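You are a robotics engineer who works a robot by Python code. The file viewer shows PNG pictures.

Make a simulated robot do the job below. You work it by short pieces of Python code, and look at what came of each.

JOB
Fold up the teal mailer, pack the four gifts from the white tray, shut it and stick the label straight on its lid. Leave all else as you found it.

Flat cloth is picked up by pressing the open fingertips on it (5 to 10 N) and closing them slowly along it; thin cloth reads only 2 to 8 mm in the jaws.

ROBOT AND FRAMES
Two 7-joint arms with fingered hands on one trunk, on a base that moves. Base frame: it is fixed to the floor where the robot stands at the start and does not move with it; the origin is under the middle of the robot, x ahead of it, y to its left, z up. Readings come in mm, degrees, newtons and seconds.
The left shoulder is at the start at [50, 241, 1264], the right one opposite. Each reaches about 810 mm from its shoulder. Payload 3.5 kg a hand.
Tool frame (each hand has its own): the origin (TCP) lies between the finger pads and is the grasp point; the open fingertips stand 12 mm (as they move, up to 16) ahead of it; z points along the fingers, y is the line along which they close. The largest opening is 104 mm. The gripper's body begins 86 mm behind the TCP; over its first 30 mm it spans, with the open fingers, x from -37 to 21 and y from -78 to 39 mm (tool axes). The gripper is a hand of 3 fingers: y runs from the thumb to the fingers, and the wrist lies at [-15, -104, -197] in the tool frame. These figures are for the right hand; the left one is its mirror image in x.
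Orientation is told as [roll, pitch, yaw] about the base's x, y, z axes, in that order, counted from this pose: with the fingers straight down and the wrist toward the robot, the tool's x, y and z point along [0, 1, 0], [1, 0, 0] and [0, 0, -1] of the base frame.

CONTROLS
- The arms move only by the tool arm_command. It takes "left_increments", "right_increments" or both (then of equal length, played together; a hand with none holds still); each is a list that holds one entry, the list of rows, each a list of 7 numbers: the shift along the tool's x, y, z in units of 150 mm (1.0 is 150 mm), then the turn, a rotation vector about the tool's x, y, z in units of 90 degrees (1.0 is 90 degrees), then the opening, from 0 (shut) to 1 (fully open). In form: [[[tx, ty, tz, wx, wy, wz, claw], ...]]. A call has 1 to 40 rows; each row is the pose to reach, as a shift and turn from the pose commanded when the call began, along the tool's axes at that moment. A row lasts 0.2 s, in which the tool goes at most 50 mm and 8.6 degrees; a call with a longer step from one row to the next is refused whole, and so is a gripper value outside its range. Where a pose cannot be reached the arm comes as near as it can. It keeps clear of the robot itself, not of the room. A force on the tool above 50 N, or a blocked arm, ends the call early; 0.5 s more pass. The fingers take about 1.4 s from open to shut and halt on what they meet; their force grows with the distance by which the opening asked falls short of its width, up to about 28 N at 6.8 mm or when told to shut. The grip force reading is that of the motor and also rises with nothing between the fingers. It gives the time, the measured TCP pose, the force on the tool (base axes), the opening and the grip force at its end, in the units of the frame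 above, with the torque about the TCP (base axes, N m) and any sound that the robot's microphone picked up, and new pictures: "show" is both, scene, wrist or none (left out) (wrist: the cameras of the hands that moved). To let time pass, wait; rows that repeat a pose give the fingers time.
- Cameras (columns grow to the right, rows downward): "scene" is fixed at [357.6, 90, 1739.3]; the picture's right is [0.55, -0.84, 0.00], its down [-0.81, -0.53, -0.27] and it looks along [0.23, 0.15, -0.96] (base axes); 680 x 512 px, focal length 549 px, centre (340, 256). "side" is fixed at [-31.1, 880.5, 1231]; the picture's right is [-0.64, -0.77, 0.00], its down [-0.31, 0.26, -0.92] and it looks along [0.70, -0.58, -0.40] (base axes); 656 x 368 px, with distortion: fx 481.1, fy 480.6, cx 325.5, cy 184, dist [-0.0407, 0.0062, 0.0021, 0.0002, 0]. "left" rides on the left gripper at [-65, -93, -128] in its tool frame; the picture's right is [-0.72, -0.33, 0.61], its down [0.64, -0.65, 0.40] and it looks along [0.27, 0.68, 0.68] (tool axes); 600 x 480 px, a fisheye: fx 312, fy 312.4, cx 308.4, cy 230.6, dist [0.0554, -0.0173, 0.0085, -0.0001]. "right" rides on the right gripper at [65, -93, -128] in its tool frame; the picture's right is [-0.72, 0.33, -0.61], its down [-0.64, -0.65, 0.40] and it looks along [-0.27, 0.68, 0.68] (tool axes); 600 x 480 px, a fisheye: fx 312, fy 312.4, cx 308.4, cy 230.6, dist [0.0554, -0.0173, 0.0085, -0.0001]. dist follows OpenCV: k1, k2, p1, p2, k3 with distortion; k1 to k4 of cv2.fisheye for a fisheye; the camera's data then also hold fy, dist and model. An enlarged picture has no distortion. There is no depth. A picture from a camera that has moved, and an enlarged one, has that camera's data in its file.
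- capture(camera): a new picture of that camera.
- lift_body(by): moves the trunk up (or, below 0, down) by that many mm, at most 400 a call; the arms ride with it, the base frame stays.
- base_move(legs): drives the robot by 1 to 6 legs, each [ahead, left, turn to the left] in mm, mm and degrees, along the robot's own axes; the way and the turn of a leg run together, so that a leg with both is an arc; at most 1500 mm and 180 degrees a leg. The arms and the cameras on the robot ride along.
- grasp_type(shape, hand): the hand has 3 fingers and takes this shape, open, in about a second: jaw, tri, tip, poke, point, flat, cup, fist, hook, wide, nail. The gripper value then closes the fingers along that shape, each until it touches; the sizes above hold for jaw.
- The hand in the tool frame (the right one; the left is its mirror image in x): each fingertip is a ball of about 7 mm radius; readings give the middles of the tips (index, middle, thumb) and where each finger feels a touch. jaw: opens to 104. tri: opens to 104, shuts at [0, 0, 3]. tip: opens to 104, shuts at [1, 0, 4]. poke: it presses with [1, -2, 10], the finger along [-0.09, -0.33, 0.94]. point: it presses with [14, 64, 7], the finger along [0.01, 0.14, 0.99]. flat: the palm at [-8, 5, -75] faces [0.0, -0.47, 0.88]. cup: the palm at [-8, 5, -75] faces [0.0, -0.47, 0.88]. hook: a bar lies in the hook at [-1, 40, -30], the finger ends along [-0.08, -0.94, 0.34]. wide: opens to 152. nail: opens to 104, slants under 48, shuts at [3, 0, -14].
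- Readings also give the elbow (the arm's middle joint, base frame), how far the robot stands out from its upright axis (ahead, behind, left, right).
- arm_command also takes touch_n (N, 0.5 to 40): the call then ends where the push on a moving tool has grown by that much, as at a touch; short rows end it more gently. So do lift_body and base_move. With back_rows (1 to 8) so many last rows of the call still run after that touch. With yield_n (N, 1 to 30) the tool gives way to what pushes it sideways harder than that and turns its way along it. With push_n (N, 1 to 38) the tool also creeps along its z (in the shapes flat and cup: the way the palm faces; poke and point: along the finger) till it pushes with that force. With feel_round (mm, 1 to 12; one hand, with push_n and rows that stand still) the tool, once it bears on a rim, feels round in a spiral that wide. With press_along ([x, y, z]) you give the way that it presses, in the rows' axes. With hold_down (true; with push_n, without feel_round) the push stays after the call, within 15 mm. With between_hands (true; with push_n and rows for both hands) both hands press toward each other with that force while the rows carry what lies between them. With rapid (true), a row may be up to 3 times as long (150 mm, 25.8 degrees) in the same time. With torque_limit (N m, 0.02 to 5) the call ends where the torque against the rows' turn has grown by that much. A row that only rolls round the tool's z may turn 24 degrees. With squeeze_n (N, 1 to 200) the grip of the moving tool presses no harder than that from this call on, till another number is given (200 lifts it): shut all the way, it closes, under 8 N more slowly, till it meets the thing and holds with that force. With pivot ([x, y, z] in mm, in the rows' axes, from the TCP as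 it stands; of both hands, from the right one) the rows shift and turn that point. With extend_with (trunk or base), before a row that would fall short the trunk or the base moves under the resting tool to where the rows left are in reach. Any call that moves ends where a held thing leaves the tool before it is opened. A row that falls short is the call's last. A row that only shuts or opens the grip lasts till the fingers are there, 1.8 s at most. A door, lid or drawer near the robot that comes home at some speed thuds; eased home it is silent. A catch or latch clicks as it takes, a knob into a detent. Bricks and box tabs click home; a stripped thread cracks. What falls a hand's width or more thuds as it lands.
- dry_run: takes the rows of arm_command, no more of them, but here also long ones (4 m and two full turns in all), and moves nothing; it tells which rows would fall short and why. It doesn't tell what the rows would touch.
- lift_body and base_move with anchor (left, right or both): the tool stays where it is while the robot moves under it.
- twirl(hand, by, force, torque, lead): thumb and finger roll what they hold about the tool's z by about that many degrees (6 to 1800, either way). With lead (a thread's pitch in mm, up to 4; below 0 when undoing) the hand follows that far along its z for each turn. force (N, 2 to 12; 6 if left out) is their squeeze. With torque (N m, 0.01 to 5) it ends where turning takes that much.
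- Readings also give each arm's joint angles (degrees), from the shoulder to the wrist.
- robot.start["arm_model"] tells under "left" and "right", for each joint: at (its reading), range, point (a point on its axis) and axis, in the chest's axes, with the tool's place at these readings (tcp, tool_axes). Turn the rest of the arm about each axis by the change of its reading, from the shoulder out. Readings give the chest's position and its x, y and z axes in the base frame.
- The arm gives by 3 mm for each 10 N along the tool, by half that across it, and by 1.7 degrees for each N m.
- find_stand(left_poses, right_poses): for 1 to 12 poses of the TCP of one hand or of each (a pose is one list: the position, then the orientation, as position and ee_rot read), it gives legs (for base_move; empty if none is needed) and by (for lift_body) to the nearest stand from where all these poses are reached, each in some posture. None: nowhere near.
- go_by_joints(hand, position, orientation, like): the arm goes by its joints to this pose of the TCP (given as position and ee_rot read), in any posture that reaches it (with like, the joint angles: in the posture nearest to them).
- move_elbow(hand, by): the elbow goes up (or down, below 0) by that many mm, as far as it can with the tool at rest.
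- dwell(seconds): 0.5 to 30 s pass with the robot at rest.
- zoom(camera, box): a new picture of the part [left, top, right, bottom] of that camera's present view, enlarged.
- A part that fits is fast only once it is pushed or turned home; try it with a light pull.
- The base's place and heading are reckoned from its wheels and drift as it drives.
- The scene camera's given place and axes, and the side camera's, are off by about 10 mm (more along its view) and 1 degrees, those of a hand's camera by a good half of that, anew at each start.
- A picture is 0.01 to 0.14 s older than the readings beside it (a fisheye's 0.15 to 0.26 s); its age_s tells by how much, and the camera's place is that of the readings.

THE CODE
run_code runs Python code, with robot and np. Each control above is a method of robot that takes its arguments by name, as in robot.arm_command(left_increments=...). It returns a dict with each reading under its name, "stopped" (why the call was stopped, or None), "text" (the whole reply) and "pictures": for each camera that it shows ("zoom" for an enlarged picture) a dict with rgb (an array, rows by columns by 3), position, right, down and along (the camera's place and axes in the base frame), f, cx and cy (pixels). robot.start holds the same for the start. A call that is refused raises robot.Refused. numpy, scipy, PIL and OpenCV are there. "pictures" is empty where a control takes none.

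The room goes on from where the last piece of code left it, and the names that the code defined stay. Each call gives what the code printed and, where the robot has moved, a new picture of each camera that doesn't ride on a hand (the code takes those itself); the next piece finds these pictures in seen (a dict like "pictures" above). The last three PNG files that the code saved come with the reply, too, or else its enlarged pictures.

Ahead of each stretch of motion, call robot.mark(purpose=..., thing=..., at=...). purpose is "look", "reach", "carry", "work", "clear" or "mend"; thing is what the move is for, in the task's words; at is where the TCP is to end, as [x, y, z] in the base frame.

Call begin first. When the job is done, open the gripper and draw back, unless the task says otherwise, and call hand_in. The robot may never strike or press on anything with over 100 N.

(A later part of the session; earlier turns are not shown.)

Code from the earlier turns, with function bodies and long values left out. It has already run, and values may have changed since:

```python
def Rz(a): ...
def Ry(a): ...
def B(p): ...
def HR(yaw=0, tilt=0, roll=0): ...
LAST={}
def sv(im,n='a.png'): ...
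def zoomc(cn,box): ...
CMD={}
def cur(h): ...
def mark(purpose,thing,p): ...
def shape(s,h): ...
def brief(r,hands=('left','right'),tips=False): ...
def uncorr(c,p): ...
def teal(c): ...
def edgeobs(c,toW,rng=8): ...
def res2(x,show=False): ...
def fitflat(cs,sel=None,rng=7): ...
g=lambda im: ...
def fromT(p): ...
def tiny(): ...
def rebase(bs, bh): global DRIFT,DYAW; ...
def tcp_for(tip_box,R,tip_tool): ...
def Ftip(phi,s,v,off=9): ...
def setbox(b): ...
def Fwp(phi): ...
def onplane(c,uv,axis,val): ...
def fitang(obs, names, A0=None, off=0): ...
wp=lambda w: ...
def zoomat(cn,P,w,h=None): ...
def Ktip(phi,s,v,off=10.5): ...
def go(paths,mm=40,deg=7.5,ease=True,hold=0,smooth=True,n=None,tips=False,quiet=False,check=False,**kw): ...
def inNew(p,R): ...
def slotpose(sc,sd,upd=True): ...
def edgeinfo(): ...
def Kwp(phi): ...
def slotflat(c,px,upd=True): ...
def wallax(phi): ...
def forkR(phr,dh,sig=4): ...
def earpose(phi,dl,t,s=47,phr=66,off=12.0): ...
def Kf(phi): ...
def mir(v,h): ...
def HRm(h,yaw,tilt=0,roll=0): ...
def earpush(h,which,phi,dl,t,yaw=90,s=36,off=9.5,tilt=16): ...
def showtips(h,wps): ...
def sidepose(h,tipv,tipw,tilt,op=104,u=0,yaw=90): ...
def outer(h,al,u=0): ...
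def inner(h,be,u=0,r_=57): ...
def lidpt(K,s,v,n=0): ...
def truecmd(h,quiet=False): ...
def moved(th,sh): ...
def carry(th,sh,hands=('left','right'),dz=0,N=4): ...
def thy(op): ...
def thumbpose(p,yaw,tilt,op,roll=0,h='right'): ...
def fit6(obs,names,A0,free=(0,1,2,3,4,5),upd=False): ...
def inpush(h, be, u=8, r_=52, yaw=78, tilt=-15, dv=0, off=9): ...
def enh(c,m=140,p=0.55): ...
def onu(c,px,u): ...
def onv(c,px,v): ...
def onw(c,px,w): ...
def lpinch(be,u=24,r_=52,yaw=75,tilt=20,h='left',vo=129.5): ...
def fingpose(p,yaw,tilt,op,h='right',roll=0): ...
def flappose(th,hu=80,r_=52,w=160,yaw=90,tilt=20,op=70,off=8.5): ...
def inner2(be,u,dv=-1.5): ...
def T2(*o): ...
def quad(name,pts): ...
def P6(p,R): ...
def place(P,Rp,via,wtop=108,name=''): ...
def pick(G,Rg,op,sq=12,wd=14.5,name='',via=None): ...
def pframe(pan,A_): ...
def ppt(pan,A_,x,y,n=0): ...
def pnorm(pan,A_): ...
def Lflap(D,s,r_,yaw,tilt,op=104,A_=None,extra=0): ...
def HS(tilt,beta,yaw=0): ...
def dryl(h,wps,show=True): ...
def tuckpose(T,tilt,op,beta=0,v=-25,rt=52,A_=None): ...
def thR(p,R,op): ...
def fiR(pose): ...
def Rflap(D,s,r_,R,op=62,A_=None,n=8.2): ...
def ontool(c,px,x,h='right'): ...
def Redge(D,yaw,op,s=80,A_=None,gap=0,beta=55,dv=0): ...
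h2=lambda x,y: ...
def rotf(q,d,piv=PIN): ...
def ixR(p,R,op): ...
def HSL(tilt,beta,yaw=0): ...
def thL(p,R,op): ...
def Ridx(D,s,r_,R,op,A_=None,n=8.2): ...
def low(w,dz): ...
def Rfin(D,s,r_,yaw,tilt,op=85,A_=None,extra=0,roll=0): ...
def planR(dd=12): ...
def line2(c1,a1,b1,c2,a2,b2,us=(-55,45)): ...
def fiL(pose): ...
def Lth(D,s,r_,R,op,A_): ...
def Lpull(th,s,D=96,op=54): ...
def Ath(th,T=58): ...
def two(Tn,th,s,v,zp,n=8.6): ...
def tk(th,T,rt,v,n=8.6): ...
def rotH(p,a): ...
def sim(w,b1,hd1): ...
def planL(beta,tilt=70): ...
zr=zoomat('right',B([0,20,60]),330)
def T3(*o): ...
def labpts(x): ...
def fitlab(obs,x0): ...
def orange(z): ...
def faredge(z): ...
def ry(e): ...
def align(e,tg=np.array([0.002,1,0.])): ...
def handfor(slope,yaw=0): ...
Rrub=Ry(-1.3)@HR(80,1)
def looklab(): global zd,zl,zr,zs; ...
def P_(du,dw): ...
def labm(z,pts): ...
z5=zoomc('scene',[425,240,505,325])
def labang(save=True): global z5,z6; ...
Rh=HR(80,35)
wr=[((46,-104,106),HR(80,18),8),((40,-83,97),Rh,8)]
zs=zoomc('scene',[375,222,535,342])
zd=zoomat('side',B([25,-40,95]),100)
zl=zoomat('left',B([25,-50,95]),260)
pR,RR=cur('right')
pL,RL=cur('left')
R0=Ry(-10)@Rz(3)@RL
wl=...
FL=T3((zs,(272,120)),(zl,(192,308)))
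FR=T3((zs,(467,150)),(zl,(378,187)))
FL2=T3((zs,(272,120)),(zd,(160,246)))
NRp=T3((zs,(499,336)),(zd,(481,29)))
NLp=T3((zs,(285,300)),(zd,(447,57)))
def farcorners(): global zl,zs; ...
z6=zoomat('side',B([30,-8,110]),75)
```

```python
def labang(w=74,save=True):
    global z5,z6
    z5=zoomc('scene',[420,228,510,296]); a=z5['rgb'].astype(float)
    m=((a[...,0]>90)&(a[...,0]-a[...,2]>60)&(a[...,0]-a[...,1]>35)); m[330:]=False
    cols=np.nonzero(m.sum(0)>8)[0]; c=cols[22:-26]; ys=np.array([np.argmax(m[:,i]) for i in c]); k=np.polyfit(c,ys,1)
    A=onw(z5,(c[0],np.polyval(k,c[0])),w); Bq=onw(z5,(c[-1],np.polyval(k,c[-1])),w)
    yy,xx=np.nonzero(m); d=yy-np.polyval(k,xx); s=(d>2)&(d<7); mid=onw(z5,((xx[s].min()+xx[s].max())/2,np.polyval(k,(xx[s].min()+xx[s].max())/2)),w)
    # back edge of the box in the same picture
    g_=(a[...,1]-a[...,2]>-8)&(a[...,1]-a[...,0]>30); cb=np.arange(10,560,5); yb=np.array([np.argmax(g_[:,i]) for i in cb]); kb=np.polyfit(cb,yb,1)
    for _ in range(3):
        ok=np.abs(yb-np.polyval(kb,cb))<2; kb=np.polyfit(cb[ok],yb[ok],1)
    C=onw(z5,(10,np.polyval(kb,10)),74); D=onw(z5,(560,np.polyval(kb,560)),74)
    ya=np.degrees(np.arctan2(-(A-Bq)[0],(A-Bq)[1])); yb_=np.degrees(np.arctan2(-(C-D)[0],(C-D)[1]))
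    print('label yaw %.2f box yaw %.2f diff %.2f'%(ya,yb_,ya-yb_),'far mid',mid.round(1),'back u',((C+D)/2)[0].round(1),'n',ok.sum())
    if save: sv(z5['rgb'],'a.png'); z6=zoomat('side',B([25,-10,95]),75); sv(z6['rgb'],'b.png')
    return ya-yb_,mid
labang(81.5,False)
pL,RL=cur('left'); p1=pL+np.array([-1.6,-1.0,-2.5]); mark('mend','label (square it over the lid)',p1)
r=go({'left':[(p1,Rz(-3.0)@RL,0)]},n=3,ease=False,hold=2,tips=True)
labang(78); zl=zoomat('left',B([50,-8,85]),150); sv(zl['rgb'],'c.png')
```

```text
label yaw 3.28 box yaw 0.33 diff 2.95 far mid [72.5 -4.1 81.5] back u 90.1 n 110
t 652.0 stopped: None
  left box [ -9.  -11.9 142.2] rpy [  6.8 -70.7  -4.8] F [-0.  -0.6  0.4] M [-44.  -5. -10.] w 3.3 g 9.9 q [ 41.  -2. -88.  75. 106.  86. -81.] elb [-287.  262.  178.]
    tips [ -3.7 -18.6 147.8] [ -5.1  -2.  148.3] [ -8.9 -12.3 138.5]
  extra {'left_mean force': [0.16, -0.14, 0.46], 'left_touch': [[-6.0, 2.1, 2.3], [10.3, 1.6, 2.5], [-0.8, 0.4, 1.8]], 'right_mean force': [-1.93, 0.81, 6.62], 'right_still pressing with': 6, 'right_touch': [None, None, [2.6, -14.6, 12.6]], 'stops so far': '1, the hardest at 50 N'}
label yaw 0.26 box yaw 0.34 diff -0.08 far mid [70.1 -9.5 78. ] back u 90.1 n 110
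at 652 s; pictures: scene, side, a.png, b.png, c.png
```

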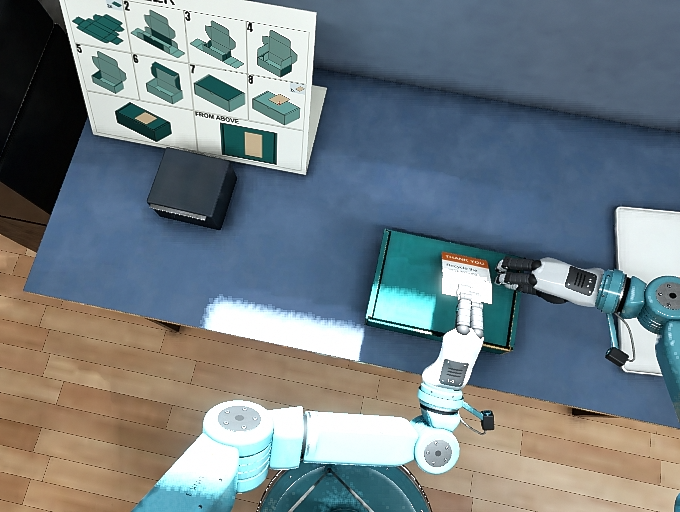

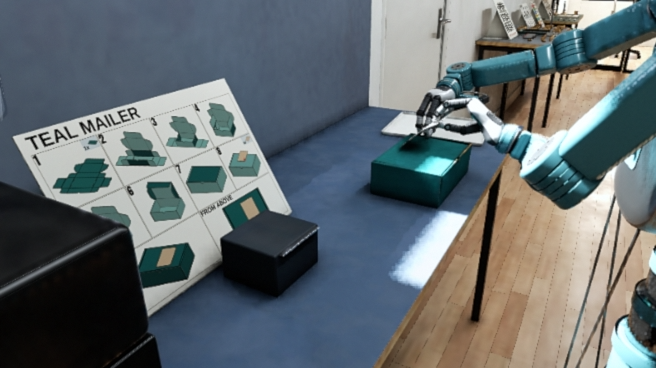

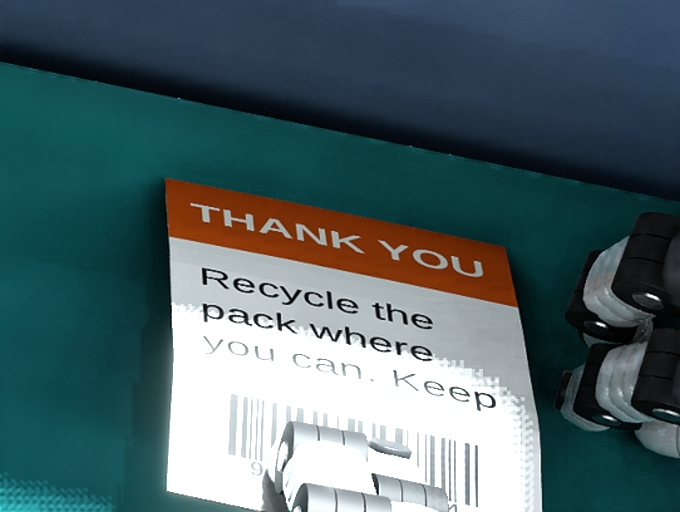

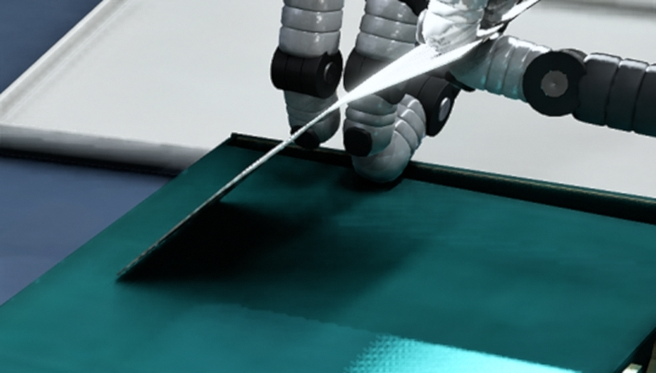

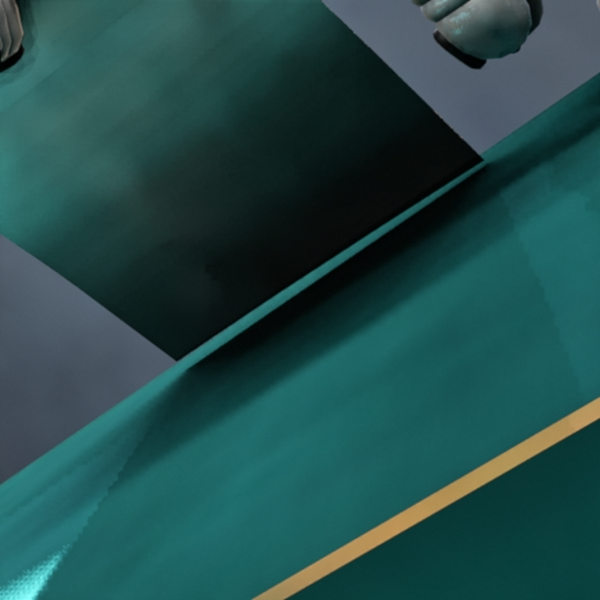

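```python
pL,RL=cur('left'); RL3=RL.copy(); v0=pL[1]
wl=[((-10.5,v0,139),RL3,0),((-19.5,v0+0.3,126),RL3,0),((-23,v0+0.5,118),Ry(1)@RL3,0)]
mark('carry','label',(-28.8,v0,95.6))
r=go({'left':wl},mm=6,deg=3,check=True,hold=1,tips=True)
labang(74); zl=zoomat('left',B([40,-8,85]),190); sv(zl['rgb'],'c.png')
```

```text
t 653.6 stopped: None
  left box [-23. -12. 118.] rpy [  5.9 -70.1  -4.2] F [-0.   0.2  0.5] M [49. 46.  0.] w 2.7 g 9.8 q [ 38.  -2. -89.  72. 104.  86. -78.] elb [-302.  259.  169.]
    tips [-17.7 -17.3 123. ] [-18.1  -1.5 125.2] [-22.9 -12.4 114.3]
  extra {'left_touch': [[-5.3, 2.2, 1.8], [11.4, 1.9, 1.7], [-1.5, 2.2, 2.1]], 'right_still pressing with': 6, 'right_touch': [None, None, [3.0, -15.4, 11.8]], 'stops so far': '1, the hardest at 50 N'}
label yaw 0.48 box yaw 0.36 diff 0.13 far mid [ 74.7 -10.   74. ] back u 90.1 n 110
at 654 s; pictures: scene, side, a.png, b.png, c.png
```

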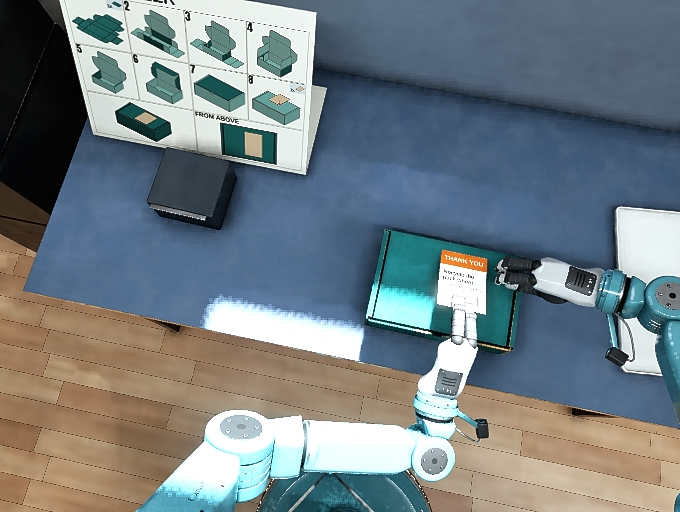

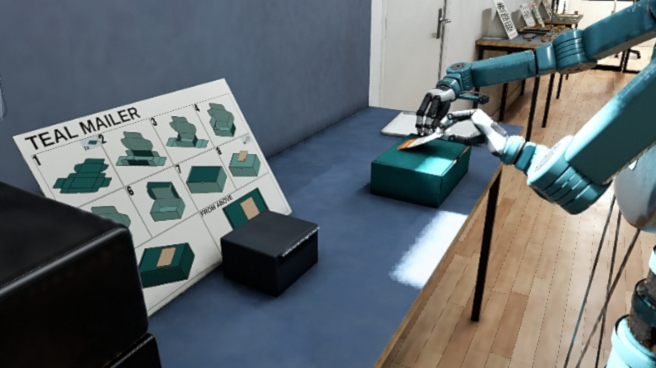

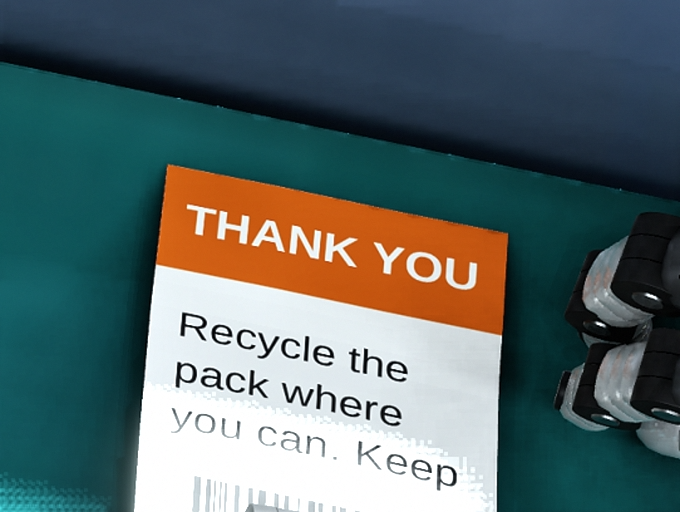

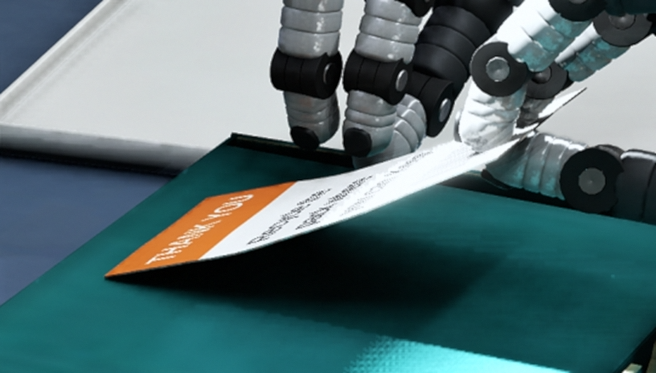

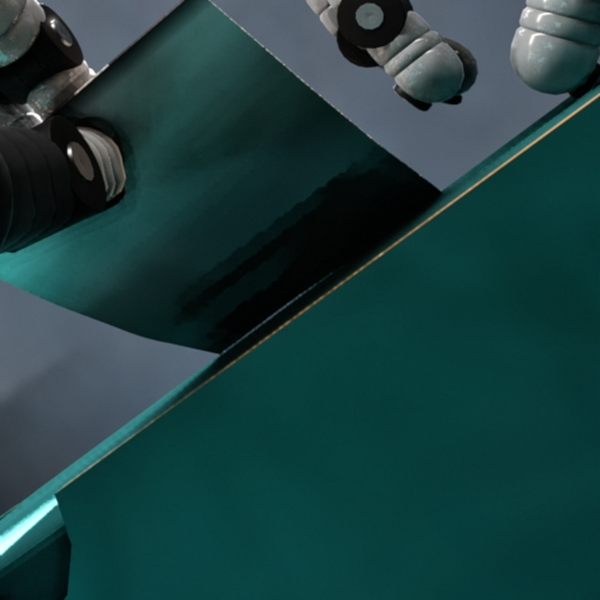

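```python
v1=v0+0.7
wl=[((-28.5,v1,108.5),Ry(3)@RL3,0),((-30.5,v1+0.3,101),Ry(6)@RL3,0)]
r=go({'left':wl},mm=5,deg=3,check=True,hold=1,tips=True)
labang(74); zl=zoomat('left',B([30,-8,85]),220); sv(zl['rgb'],'c.png')
```

```text
t 655.1 stopped: None
  left box [-30.1 -10.5 101.2] rpy [  4.8 -64.8  -3. ] F [-0.3 -0.1  0. ] M [-13.  -6. -20.] w 2.7 g 9.9 q [ 37.  -2. -87.  75. 107.  85. -80.] elb [-306.  263.  168.]
    tips [-24.3 -15.7 105.7] [-24.6   0.  107.9] [-30.4 -10.8  97.5]
  extra {'left_touch': [[-5.1, 2.1, 2.3], [10.5, 1.4, 1.8], [-1.0, 2.3, 1.1]], 'right_still pressing with': 6, 'right_touch': [None, None, [2.6, -15.1, 12.1]], 'stops so far': '1, the hardest at 50 N'}
label yaw 0.20 box yaw 0.35 diff -0.15 far mid [70.9 -9.9 74. ] back u 90.2 n 102
at 655 s; pictures: scene, side, a.png, b.png, c.png
```

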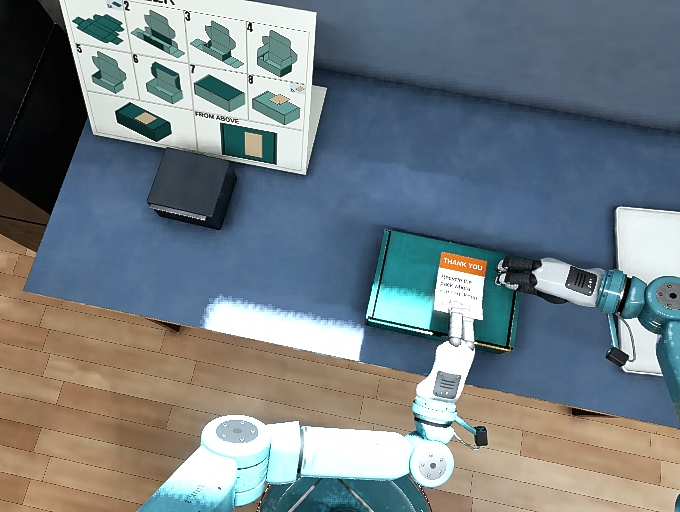

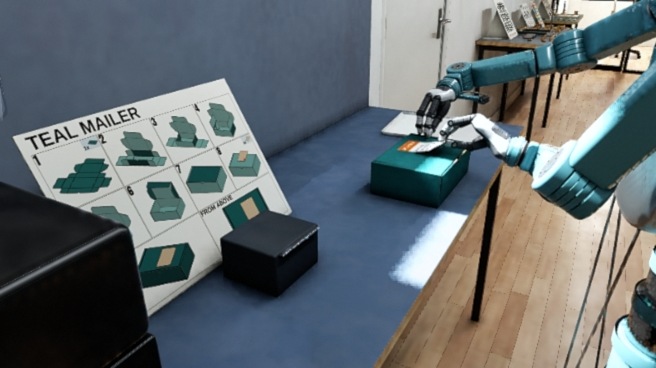

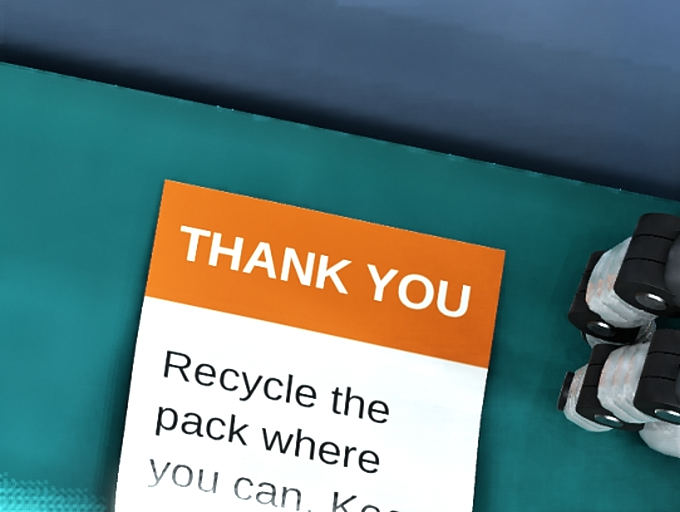

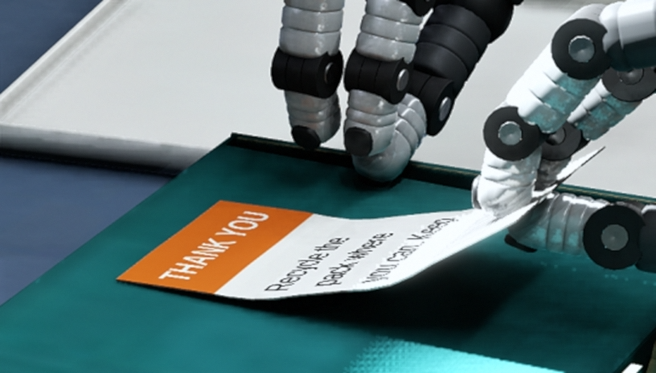

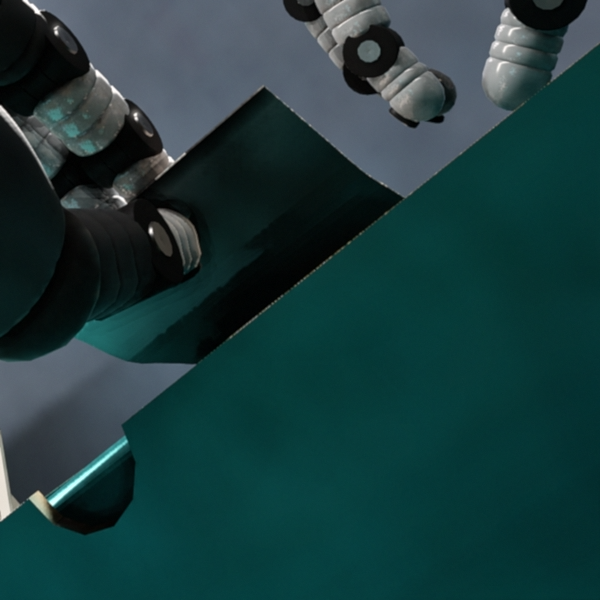

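```python
CMD['right']=truecmd('right'); pR,RR=cur('right')
pc=np.array([53.5,-10.8,88.5])
wr=[(pR+np.array([2,3,9]),HR(80,31),8),((50,-45,101),HR(80,14),8),((53.5,-13,96),Rrub,8),(pc,Rrub,8)]
mark('reach','label (far end)',pc)
r=go({'right':wr},mm=15,deg=6,check=True,tips=True)
mark('work','label (press its far end)',pc)
r=go({'right':[(pc,Rrub,8)]},n=6,ease=False,push_n=7,hold_down=True,tips=True)
labang(74); zl=zoomat('left',B([40,-8,85]),220); sv(zl['rgb'],'c.png')
```

```text
right 8 res 0.3 true cmd [ 40.  -82.5  88.7] [ -0. -35.  80.]
t 657.0 stopped: None
  right box [ 53.3 -12.2  89.6] rpy [-1.  -1.2 80.3] F [ 1.3  0.5 -0.7] M [16. 15.  0.] w 8.0 g 0.0 q [ 81.  22. -90.  61. 110. -51. -55.] elb [-182. -270.  346.]
    tips [49.4 -0.4 86.3] [66.2 -3.5 85.9] [ 50.8 -23.7  86.7]
  extra {'left_touch': [[-4.7, 1.7, 2.0], [10.7, 1.8, 3.0], [-1.0, 1.6, 3.4]], 'stops so far': '1, the hardest at 50 N'}
t 658.7 stopped: None
  right box [ 53.8 -11.6  87.1] rpy [-1.2 -1.3 80.1] F [-1.8 -1.4  4.7] M [-85.  31.   0.] w 10.0 g 0.7 q [ 81.  22. -89.  61. 110. -51. -56.] elb [-180. -266.  347.]
    tips [50.   0.2 83.8] [66.8 -2.9 83.5] [ 51.7 -22.8  85.2]
  extra {'left_mean force': [-0.07, 0.24, 0.11], 'left_touch': [[-4.7, 2.1, 3.5], [10.9, 2.1, 3.2], [-1.1, 2.9, 3.5]], 'right_mean force': [-0.24, -1.34, 5.35], 'right_still pressing with': 7, 'right_touch': [None, None, [3.2, -14.2, 12.8]], 'stops so far': '1, the hardest at 50 N'}
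Traceback (most recent call last):
  File "code284", line 8, in <module>
    labang(74); zl=zoomat('left',B([40,-8,85]),220); sv(zl['rgb'],'c.png')
    ~~~~~~^^^^
  File "code281", line 11, in labang
    ok=np.abs(yb-np.polyval(kb,cb))<2; kb=np.polyfit(cb[ok],yb[ok],1)
                                          ~~~~~~~~~~^^^^^^^^^^^^^^^^^
TypeError: expected non-empty vector for x
at 659 s; pictures: scene, side, 1960_zoom.png
```

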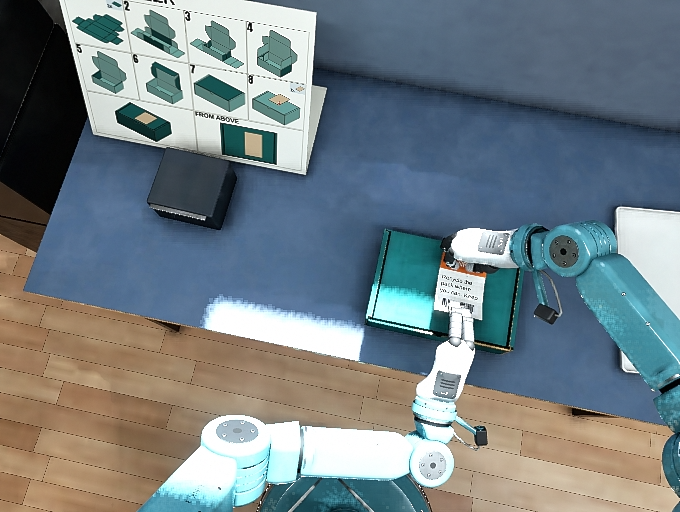

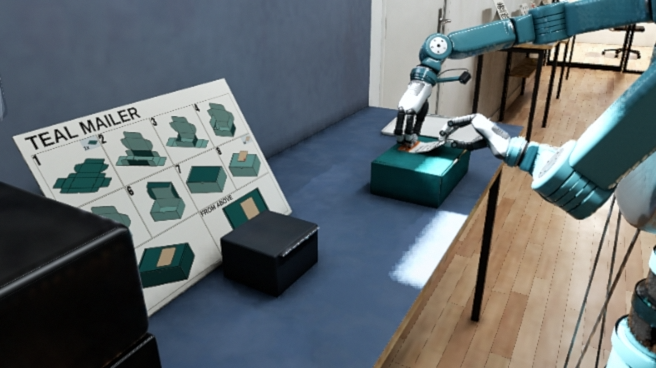

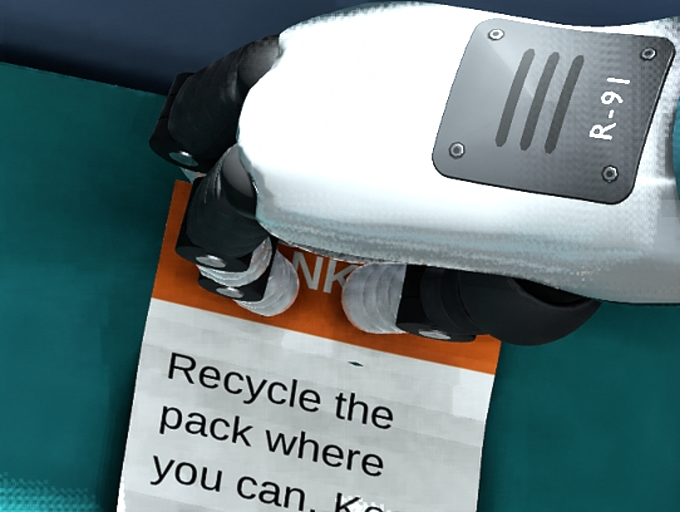

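```python
def bandang(save=True):
    global z5
    z5=zoomc('scene',[420,240,510,308]); a=z5['rgb'].astype(float)
    m=((a[...,0]>70)&(a[...,0]-a[...,2]>50)&(a[...,0]-a[...,1]>28)); m[400:]=False
    cols=np.nonzero(m.sum(0)>3)[0]; c=cols[4:-14]; ys=np.array([m.shape[0]-1-np.argmax(m[::-1,i]) for i in c]); 
    k=np.polyfit(c,ys,1)
    for t in (6,3,1.5,1.2):
        ok=(ys-np.polyval(k,c))>-t; k=np.polyfit(c[ok],ys[ok],1)
    A=onw(z5,(c[0],np.polyval(k,c[0])),73.7); Bq=onw(z5,(c[-1],np.polyval(k,c[-1])),73.7)
    print('band',ry(A-Bq),A.round(1),Bq.round(1),ok.sum(),len(c))
    if save: sv(z5['rgb'],'a.png')
bandang()
zs=zoomc('scene',[355,215,535,351]); sv(zs['rgb'],'b.png'); z6=zoomat('side',B([20,-10,90]),80); sv(z6['rgb'],'c.png')
```

```text
band len 73.5 roll 0.0 yaw -0.7 [43.4 25.2 73.7] [ 42.5 -48.3  73.7] 326 331
at 659 s; pictures: a.png, b.png, c.png
```

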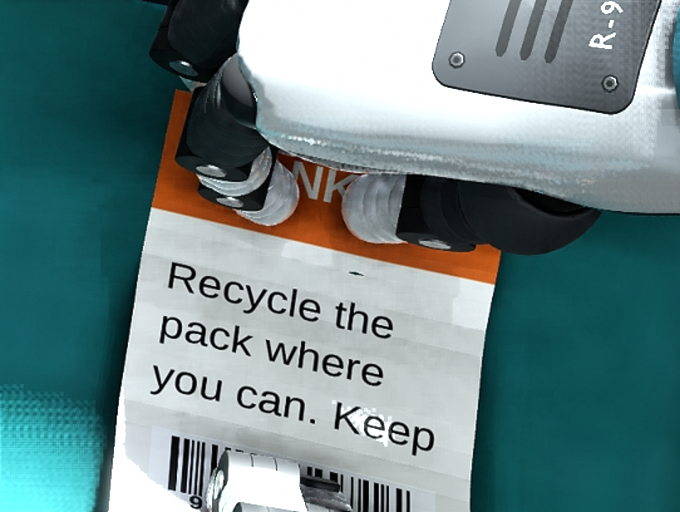

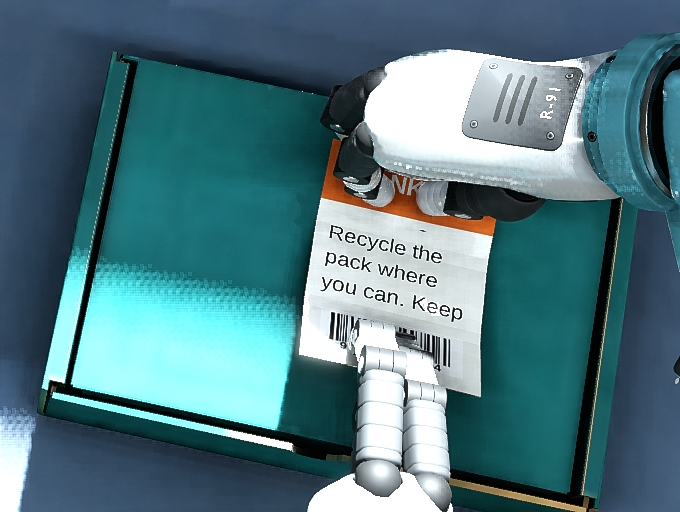

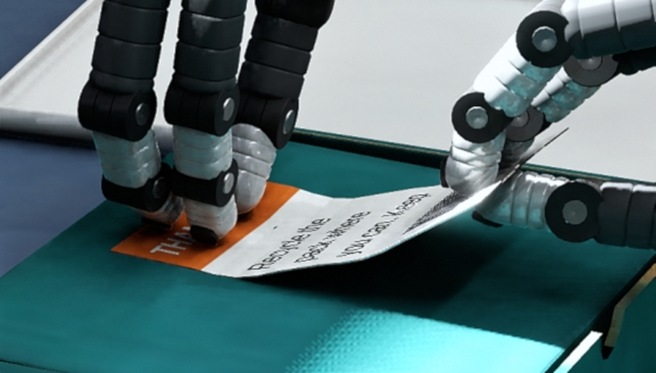

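```python
pL,RL=cur('left'); print(pL)
p1=np.array([-28.5,pL[1]-0.3,95.4]); mark('carry','label',p1)
r=go({'left':[(p1,Ry(19)@RL3,0)]},n=5,check=True,hold=2,tips=True,touch_n=6)
bandang(); z6=zoomat('side',B([-10,-10,90]),80); sv(z6['rgb'],'b.png'); zl=zoomat('left',B([-10,-10,85]),260); sv(zl['rgb'],'c.png')
```

```text
[-30.5 -11.6 101. ]
t 660.4 stopped: None
  left box [-29.2 -11.8  92.6] rpy [  4.  -51.9  -2.5] F [ 1.7  1.4 -1.9] M [ 9. -3. 20.] w 1.8 g 10.0 q [ 37.  -0. -83.  84. 120.  82. -91.] elb [-303.  272.  164.]
    tips [-22.6 -17.   95.7] [-22.2  -0.7  96.5] [-29.3 -12.3  88. ]
  extra {'left_mean force': [0.17, 0.84, -0.72], 'left_touch': [[-5.5, 2.4, 3.2], [11.1, 1.8, 3.1], [-1.0, 1.7, 3.8]], 'right_mean force': [-0.27, -1.15, 6.1], 'right_still pressing with': 7, 'right_touch': [None, None, [3.8, -14.2, 12.4]], 'stops so far': '1, the hardest at 50 N'}
band len 73.3 roll 0.0 yaw 0.2 [42.7 25.3 73.7] [ 42.9 -48.   73.7] 330 331
at 660 s; pictures: scene, side, a.png, b.png, c.png
```

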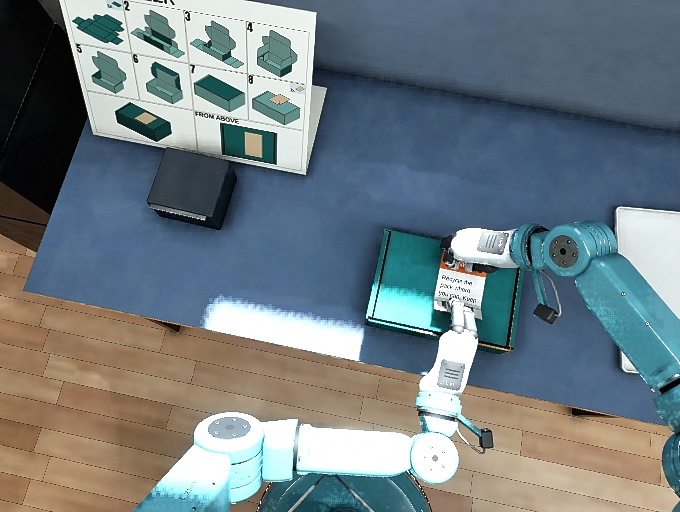

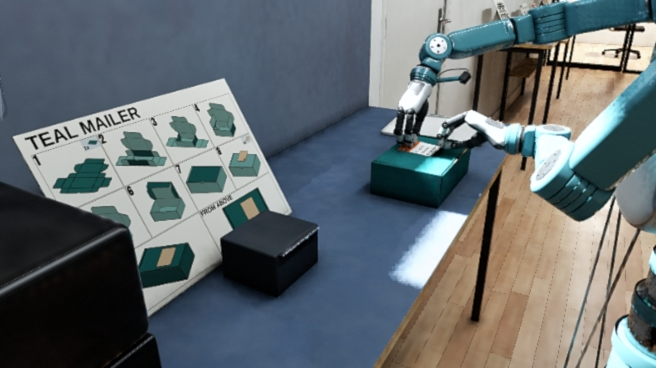

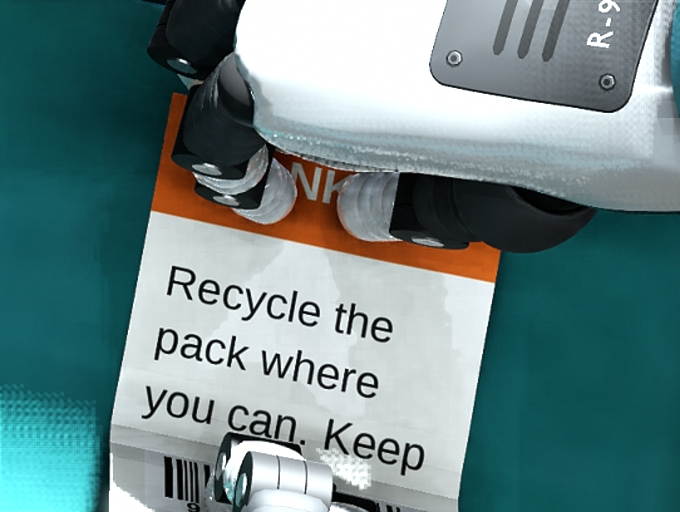

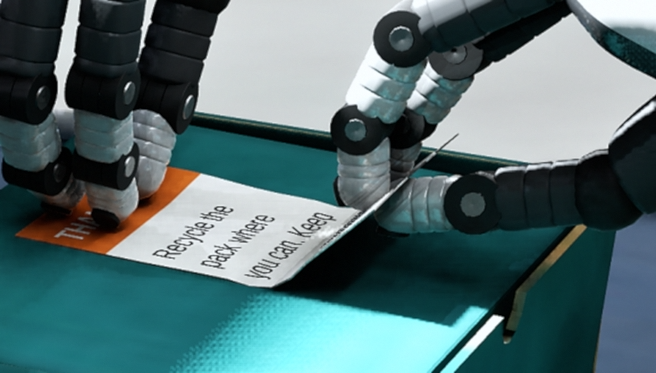

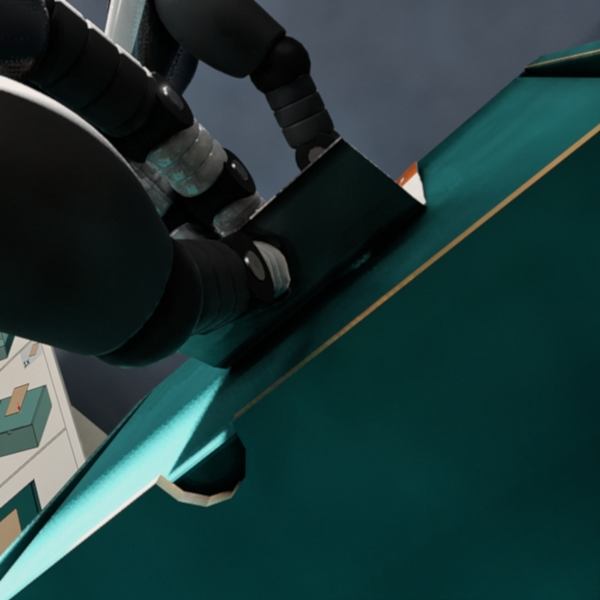

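```python
CMD['right']=truecmd('right'); pR,RR=cur('right'); w0=pR[2]
Rrub2=Ry(-1.3)@HR(80,-2)
wr=[((53,12,w0-0.3),Rrub2,8)]
mark('work','label (rub it down)',(21,-11,w0))
r=go({'right':wr},mm=6,push_n=7,hold_down=True,hold=1,tips=True)
bandang(); z6=zoomat('side',B([20,-10,90]),80); sv(z6['rgb'],'b.png')
```

```text
right 7 res 0.4 true cmd [ 53.5 -11.9  82.8] [-1.2 -1.1 80.1]
t 662.3 stopped: None
  right box [54.6 11.5 84.7] rpy [-1.6  1.4 79.8] F [-0.3 -2.5  8.3] M [49. 46. 30.] w 7.3 g 0.0 q [ 82.  18. -91.  59. 107. -51. -50.] elb [-175. -246.  350.]
    tips [50.5 21.4 81.5] [66.9 19.4 80.9] [53.8  0.1 81.9]
  extra {'left_touch': [[-5.1, 2.0, 2.4], [11.5, 1.5, 3.6], [-0.7, 1.7, 3.3]], 'right_still pressing with': 7, 'right_touch': [[9.4, 10.2, 10.6], [-7.7, 7.8, 11.1], [2.8, -14.1, 11.1]], 'stops so far': '1, the hardest at 50 N'}
band len 75.1 roll 0.0 yaw -0.0 [42.6 25.1 73.7] [ 42.6 -50.1  73.7] 337 339
at 662 s; pictures: scene, side, a.png, b.png
```

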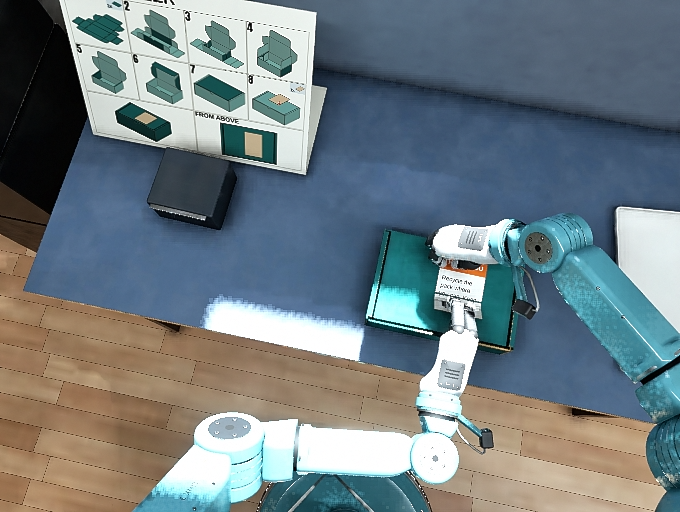

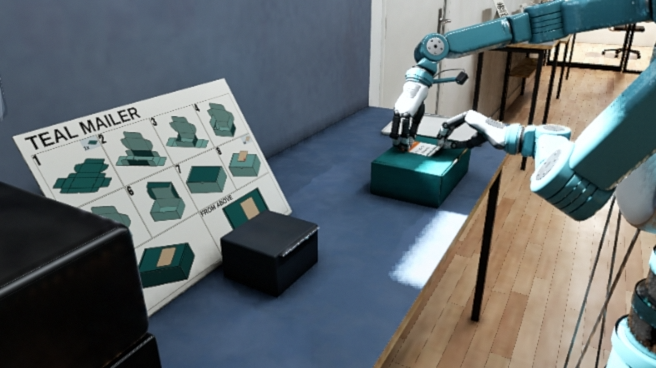

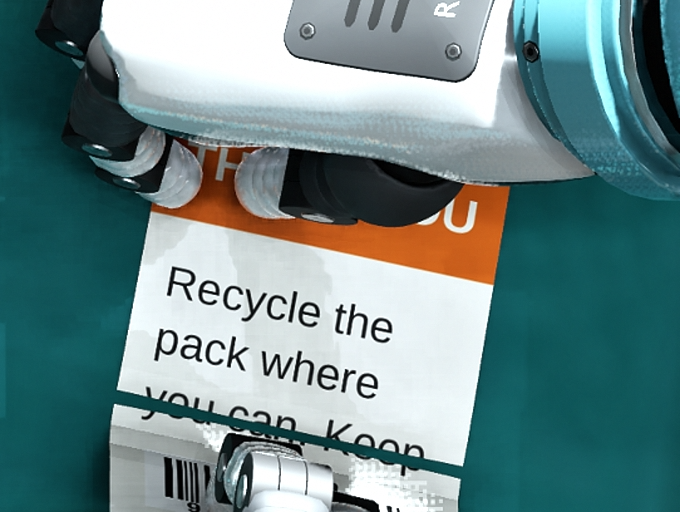

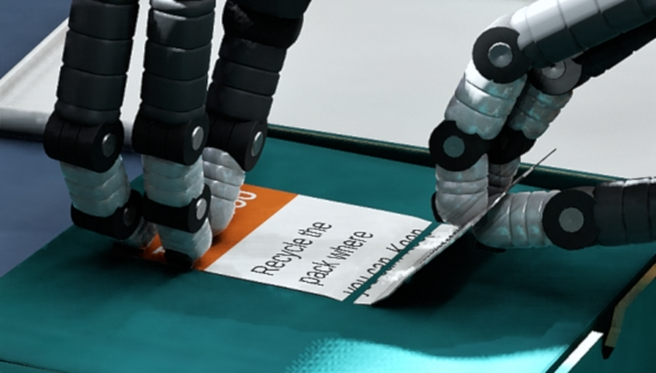

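```python
CMD['right']=truecmd('right'); pR,RR=cur('right'); w0=pR[2]
wr=[((52.5,-10,w0),Rrub2,8),((52,-33,w0),Rrub2,8),((46,-35,w0-.1),Rrub2,8),((26,-35,w0-.6),Rrub2,8),((20,-32,w0-.7),Rrub2,8),((19,-10,w0-.7),Rrub2,8),((19,11,w0-.7),Rrub2,8)]
mark('work','label (rub it down)',(19,11,w0))
r=go({'right':wr},mm=8,push_n=7,hold_down=True,check=True,tips=True)
bandang(); z6=zoomat('side',B([10,-10,90]),80); sv(z6['rgb'],'b.png'); zr=zoomat('right',B([-10,-12,80]),200); sv(zr['rgb'],'c.png')
```

```text
right 7 res 0.2 true cmd [52.9 11.8 82.2] [-1.4  1.7 79.9]
t 666.2 stopped: None
  right box [20.4 10.2 86.3] rpy [-1.4  1.7 79.8] F [-0.2 -3.2  7.5] M [55. 33. 10.] w 9.6 g 0.1 q [ 82.  24. -92.  73. 100. -48. -41.] elb [-181. -277.  348.]
    tips [16.2 20.9 81.5] [32.6 20.  82. ] [18.7 -1.1 83.8]
  extra {'left_touch': [[-4.3, 1.7, 1.8], [11.1, 1.7, 2.4], [-1.2, 2.2, 3.4]], 'right_still pressing with': 7, 'right_touch': [[10.4, 10.3, 11.7], [-12.0, 9.8, 12.5], None], 'stops so far': '1, the hardest at 50 N'}
Traceback (most recent call last):
  File "code288", line 5, in <module>
    bandang(); z6=zoomat('side',B([10,-10,90]),80); sv(z6['rgb'],'b.png'); zr=zoomat('right',B([-10,-12,80]),200); sv(zr['rgb'],'c.png')
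    ~~~~~~~^^
  File "code285", line 6, in bandang
    k=np.polyfit(c,ys,1)
TypeError: expected non-empty vector for x
at 666 s; pictures: scene, side, 2001_zoom.png
```

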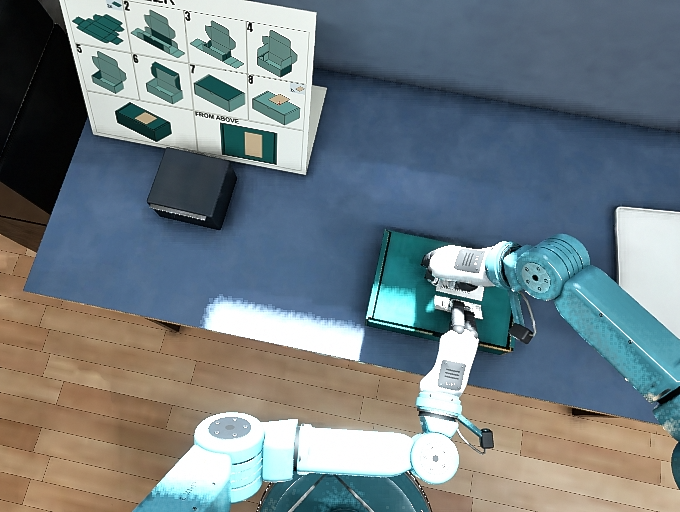

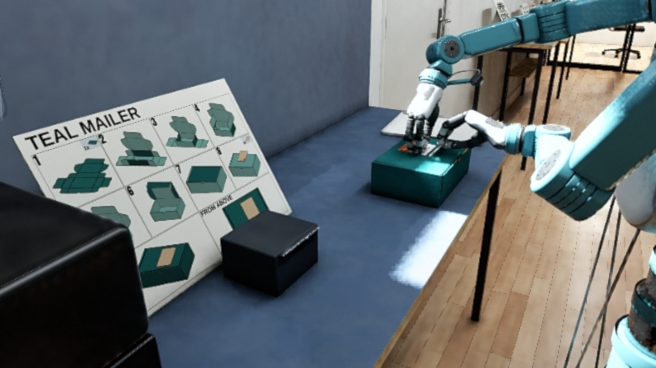

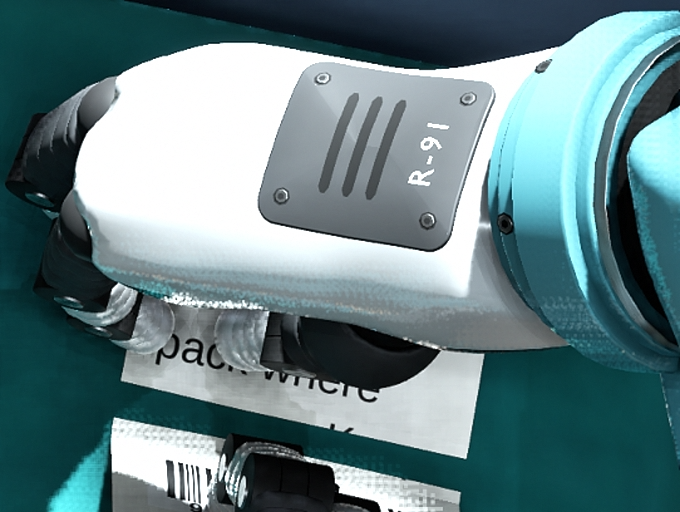

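```python
CMD['right']=truecmd('right'); pR,RR=cur('right'); w0=pR[2]
mark('work','label (hold it down while the left lets go)',(20,-11,w0))
r=go({'right':[((20,-11,w0),Rrub2,8)]},mm=7,hold=2,push_n=10,hold_down=True,check=True,tips=True)
z6=zoomat('side',B([-5,-10,88]),75); sv(z6['rgb'],'a.png'); zr=zoomat('right',B([-15,-12,80]),200); sv(zr['rgb'],'b.png'); zl=zoomat('left',B([-20,-10,82]),240); sv(zl['rgb'],'c.png')
```

```text
right 7 res 0.2 true cmd [19.2 11.2 81.7] [-1.3  1.8 80. ]
t 668.1 stopped: None
  right box [20.9 -5.7 86.2] rpy [-1.4  1.2 79.8] F [2.2 7.6 7.2] M [  89.   10. -130.] w 8.4 g 0.0 q [ 81.  26. -90.  73. 101. -49. -43.] elb [-192. -292.  344.]
    tips [16.5  7.1 80.3] [33.6  2.6 82.7] [ 19.2 -17.   83.6]
  extra {'left_mean force': [0.82, -5.42, -0.23], 'left_touch': [[-4.9, 1.7, 1.5], [10.4, 3.2, 3.0], [-1.4, 2.1, 3.0]], 'right_mean force': [-1.64, 8.19, 7.22], 'right_still pressing with': 10, 'right_touch': [[9.3, 15.6, 10.7], [-6.8, 7.6, 11.2], [4.5, -14.9, 11.7]], 'stops so far': '1, the hardest at 50 N'}
at 668 s; pictures: scene, side, a.png, b.png, c.png
```

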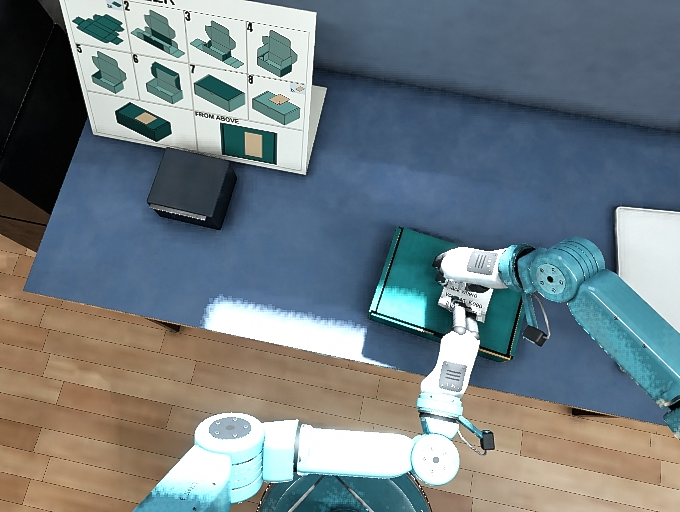

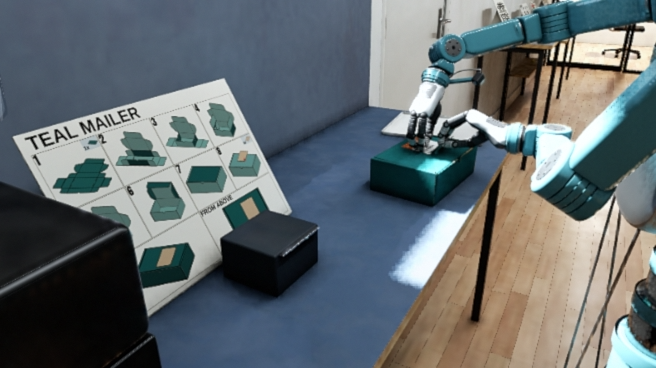

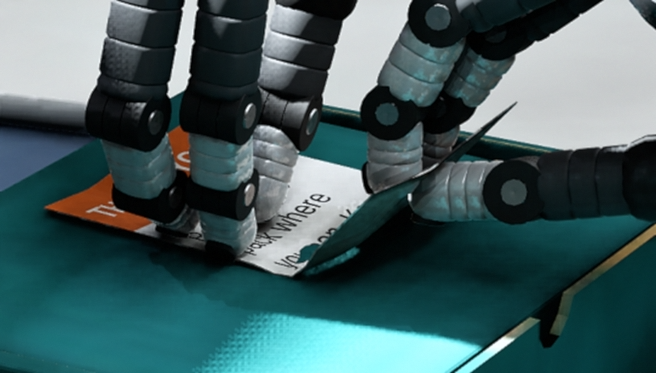

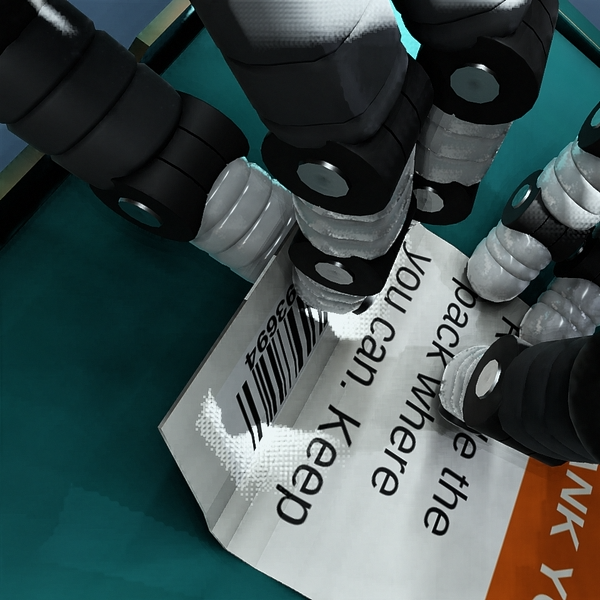

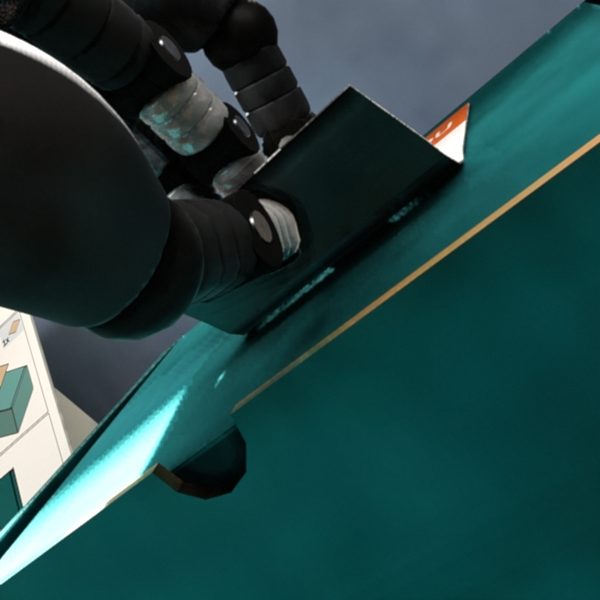

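```python
zs=zoomc('scene',[360,215,560,365]); sv(zs['rgb'],'a.png'); z6=zoomat('side',B([25,-10,80]),62); sv(z6['rgb'],'b.png'); zr=zoomat('right',B([20,-15,75]),270); sv(zr['rgb'],'c.png')
print(LAST['r']['text'])
```

```text
clock: 668.1
left_position: [581.0, 7.3, 877.5]
left_ee_rot: [3.8, -52.1, 17.5]
left_ft_force: [-0.4, -4.4, 0.9]
left_mean force: [0.82, -5.42, -0.23]
left_moment: [-0.04, 0.04, -0.06]
left_grip_width: 1.6
left_grasp_force: 9.8
left_shape: jaw
left_fingertips: [[-5.2, 6.6, 3.1], [11.4, 8.0, 4.3], [-1.1, -2.9, 2.2]]
left_touch: [[-4.9, 1.7, 1.5], [10.4, 3.2, 3.0], [-1.4, 2.1, 3.0]]
left_joint angles: [36.6, -0.5, -82.8, 84.0, 120.1, 81.9, -91.2]
left_elbow: [225.6, 180.3, 948.0]
right_position: [626.5, 32.9, 869.2]
right_ee_rot: [-1.4, 1.2, 99.9]
right_ft_force: [-0.6, 7.9, 7.2]
right_mean force: [-1.64, 8.19, 7.22]
right_still pressing with: 10
right_moment: [0.08, 0.04, -0.13]
right_grip_width: 8.4
right_grasp_force: 0.0
right_shape: jaw
right_fingertips: [[6.7, 11.9, 5.5], [-11.0, 10.5, 3.6], [-0.3, -11.4, 2.8]]
right_touch: [[9.3, 15.6, 10.7], [-6.8, 7.6, 11.2], [4.5, -14.9, 11.7]]
right_joint angles: [80.6, 26.4, -90.2, 73.4, 101.0, -49.0, -43.3]
right_elbow: [525.0, -308.6, 1126.6]
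right joints allow a turn about the tool's z of: [180.0, -40.0]
trunk travel left (down, up): [-306.0, 449.0]
robot x, y, heading: [94.2, -88.1, 19.4]
stands out: [594.0, 240.0, 294.0, 413.0]
chest position: [135.2, -74.5, 1211.4]
chest axes: [[0.9356, 0.3312, -0.1224], [-0.3337, 0.9427, -0.0004], [0.1153, 0.0413, 0.9925]]
stops so far: 1, the hardest at 50 N
at 668 s; pictures: a.png, b.png, c.png
```

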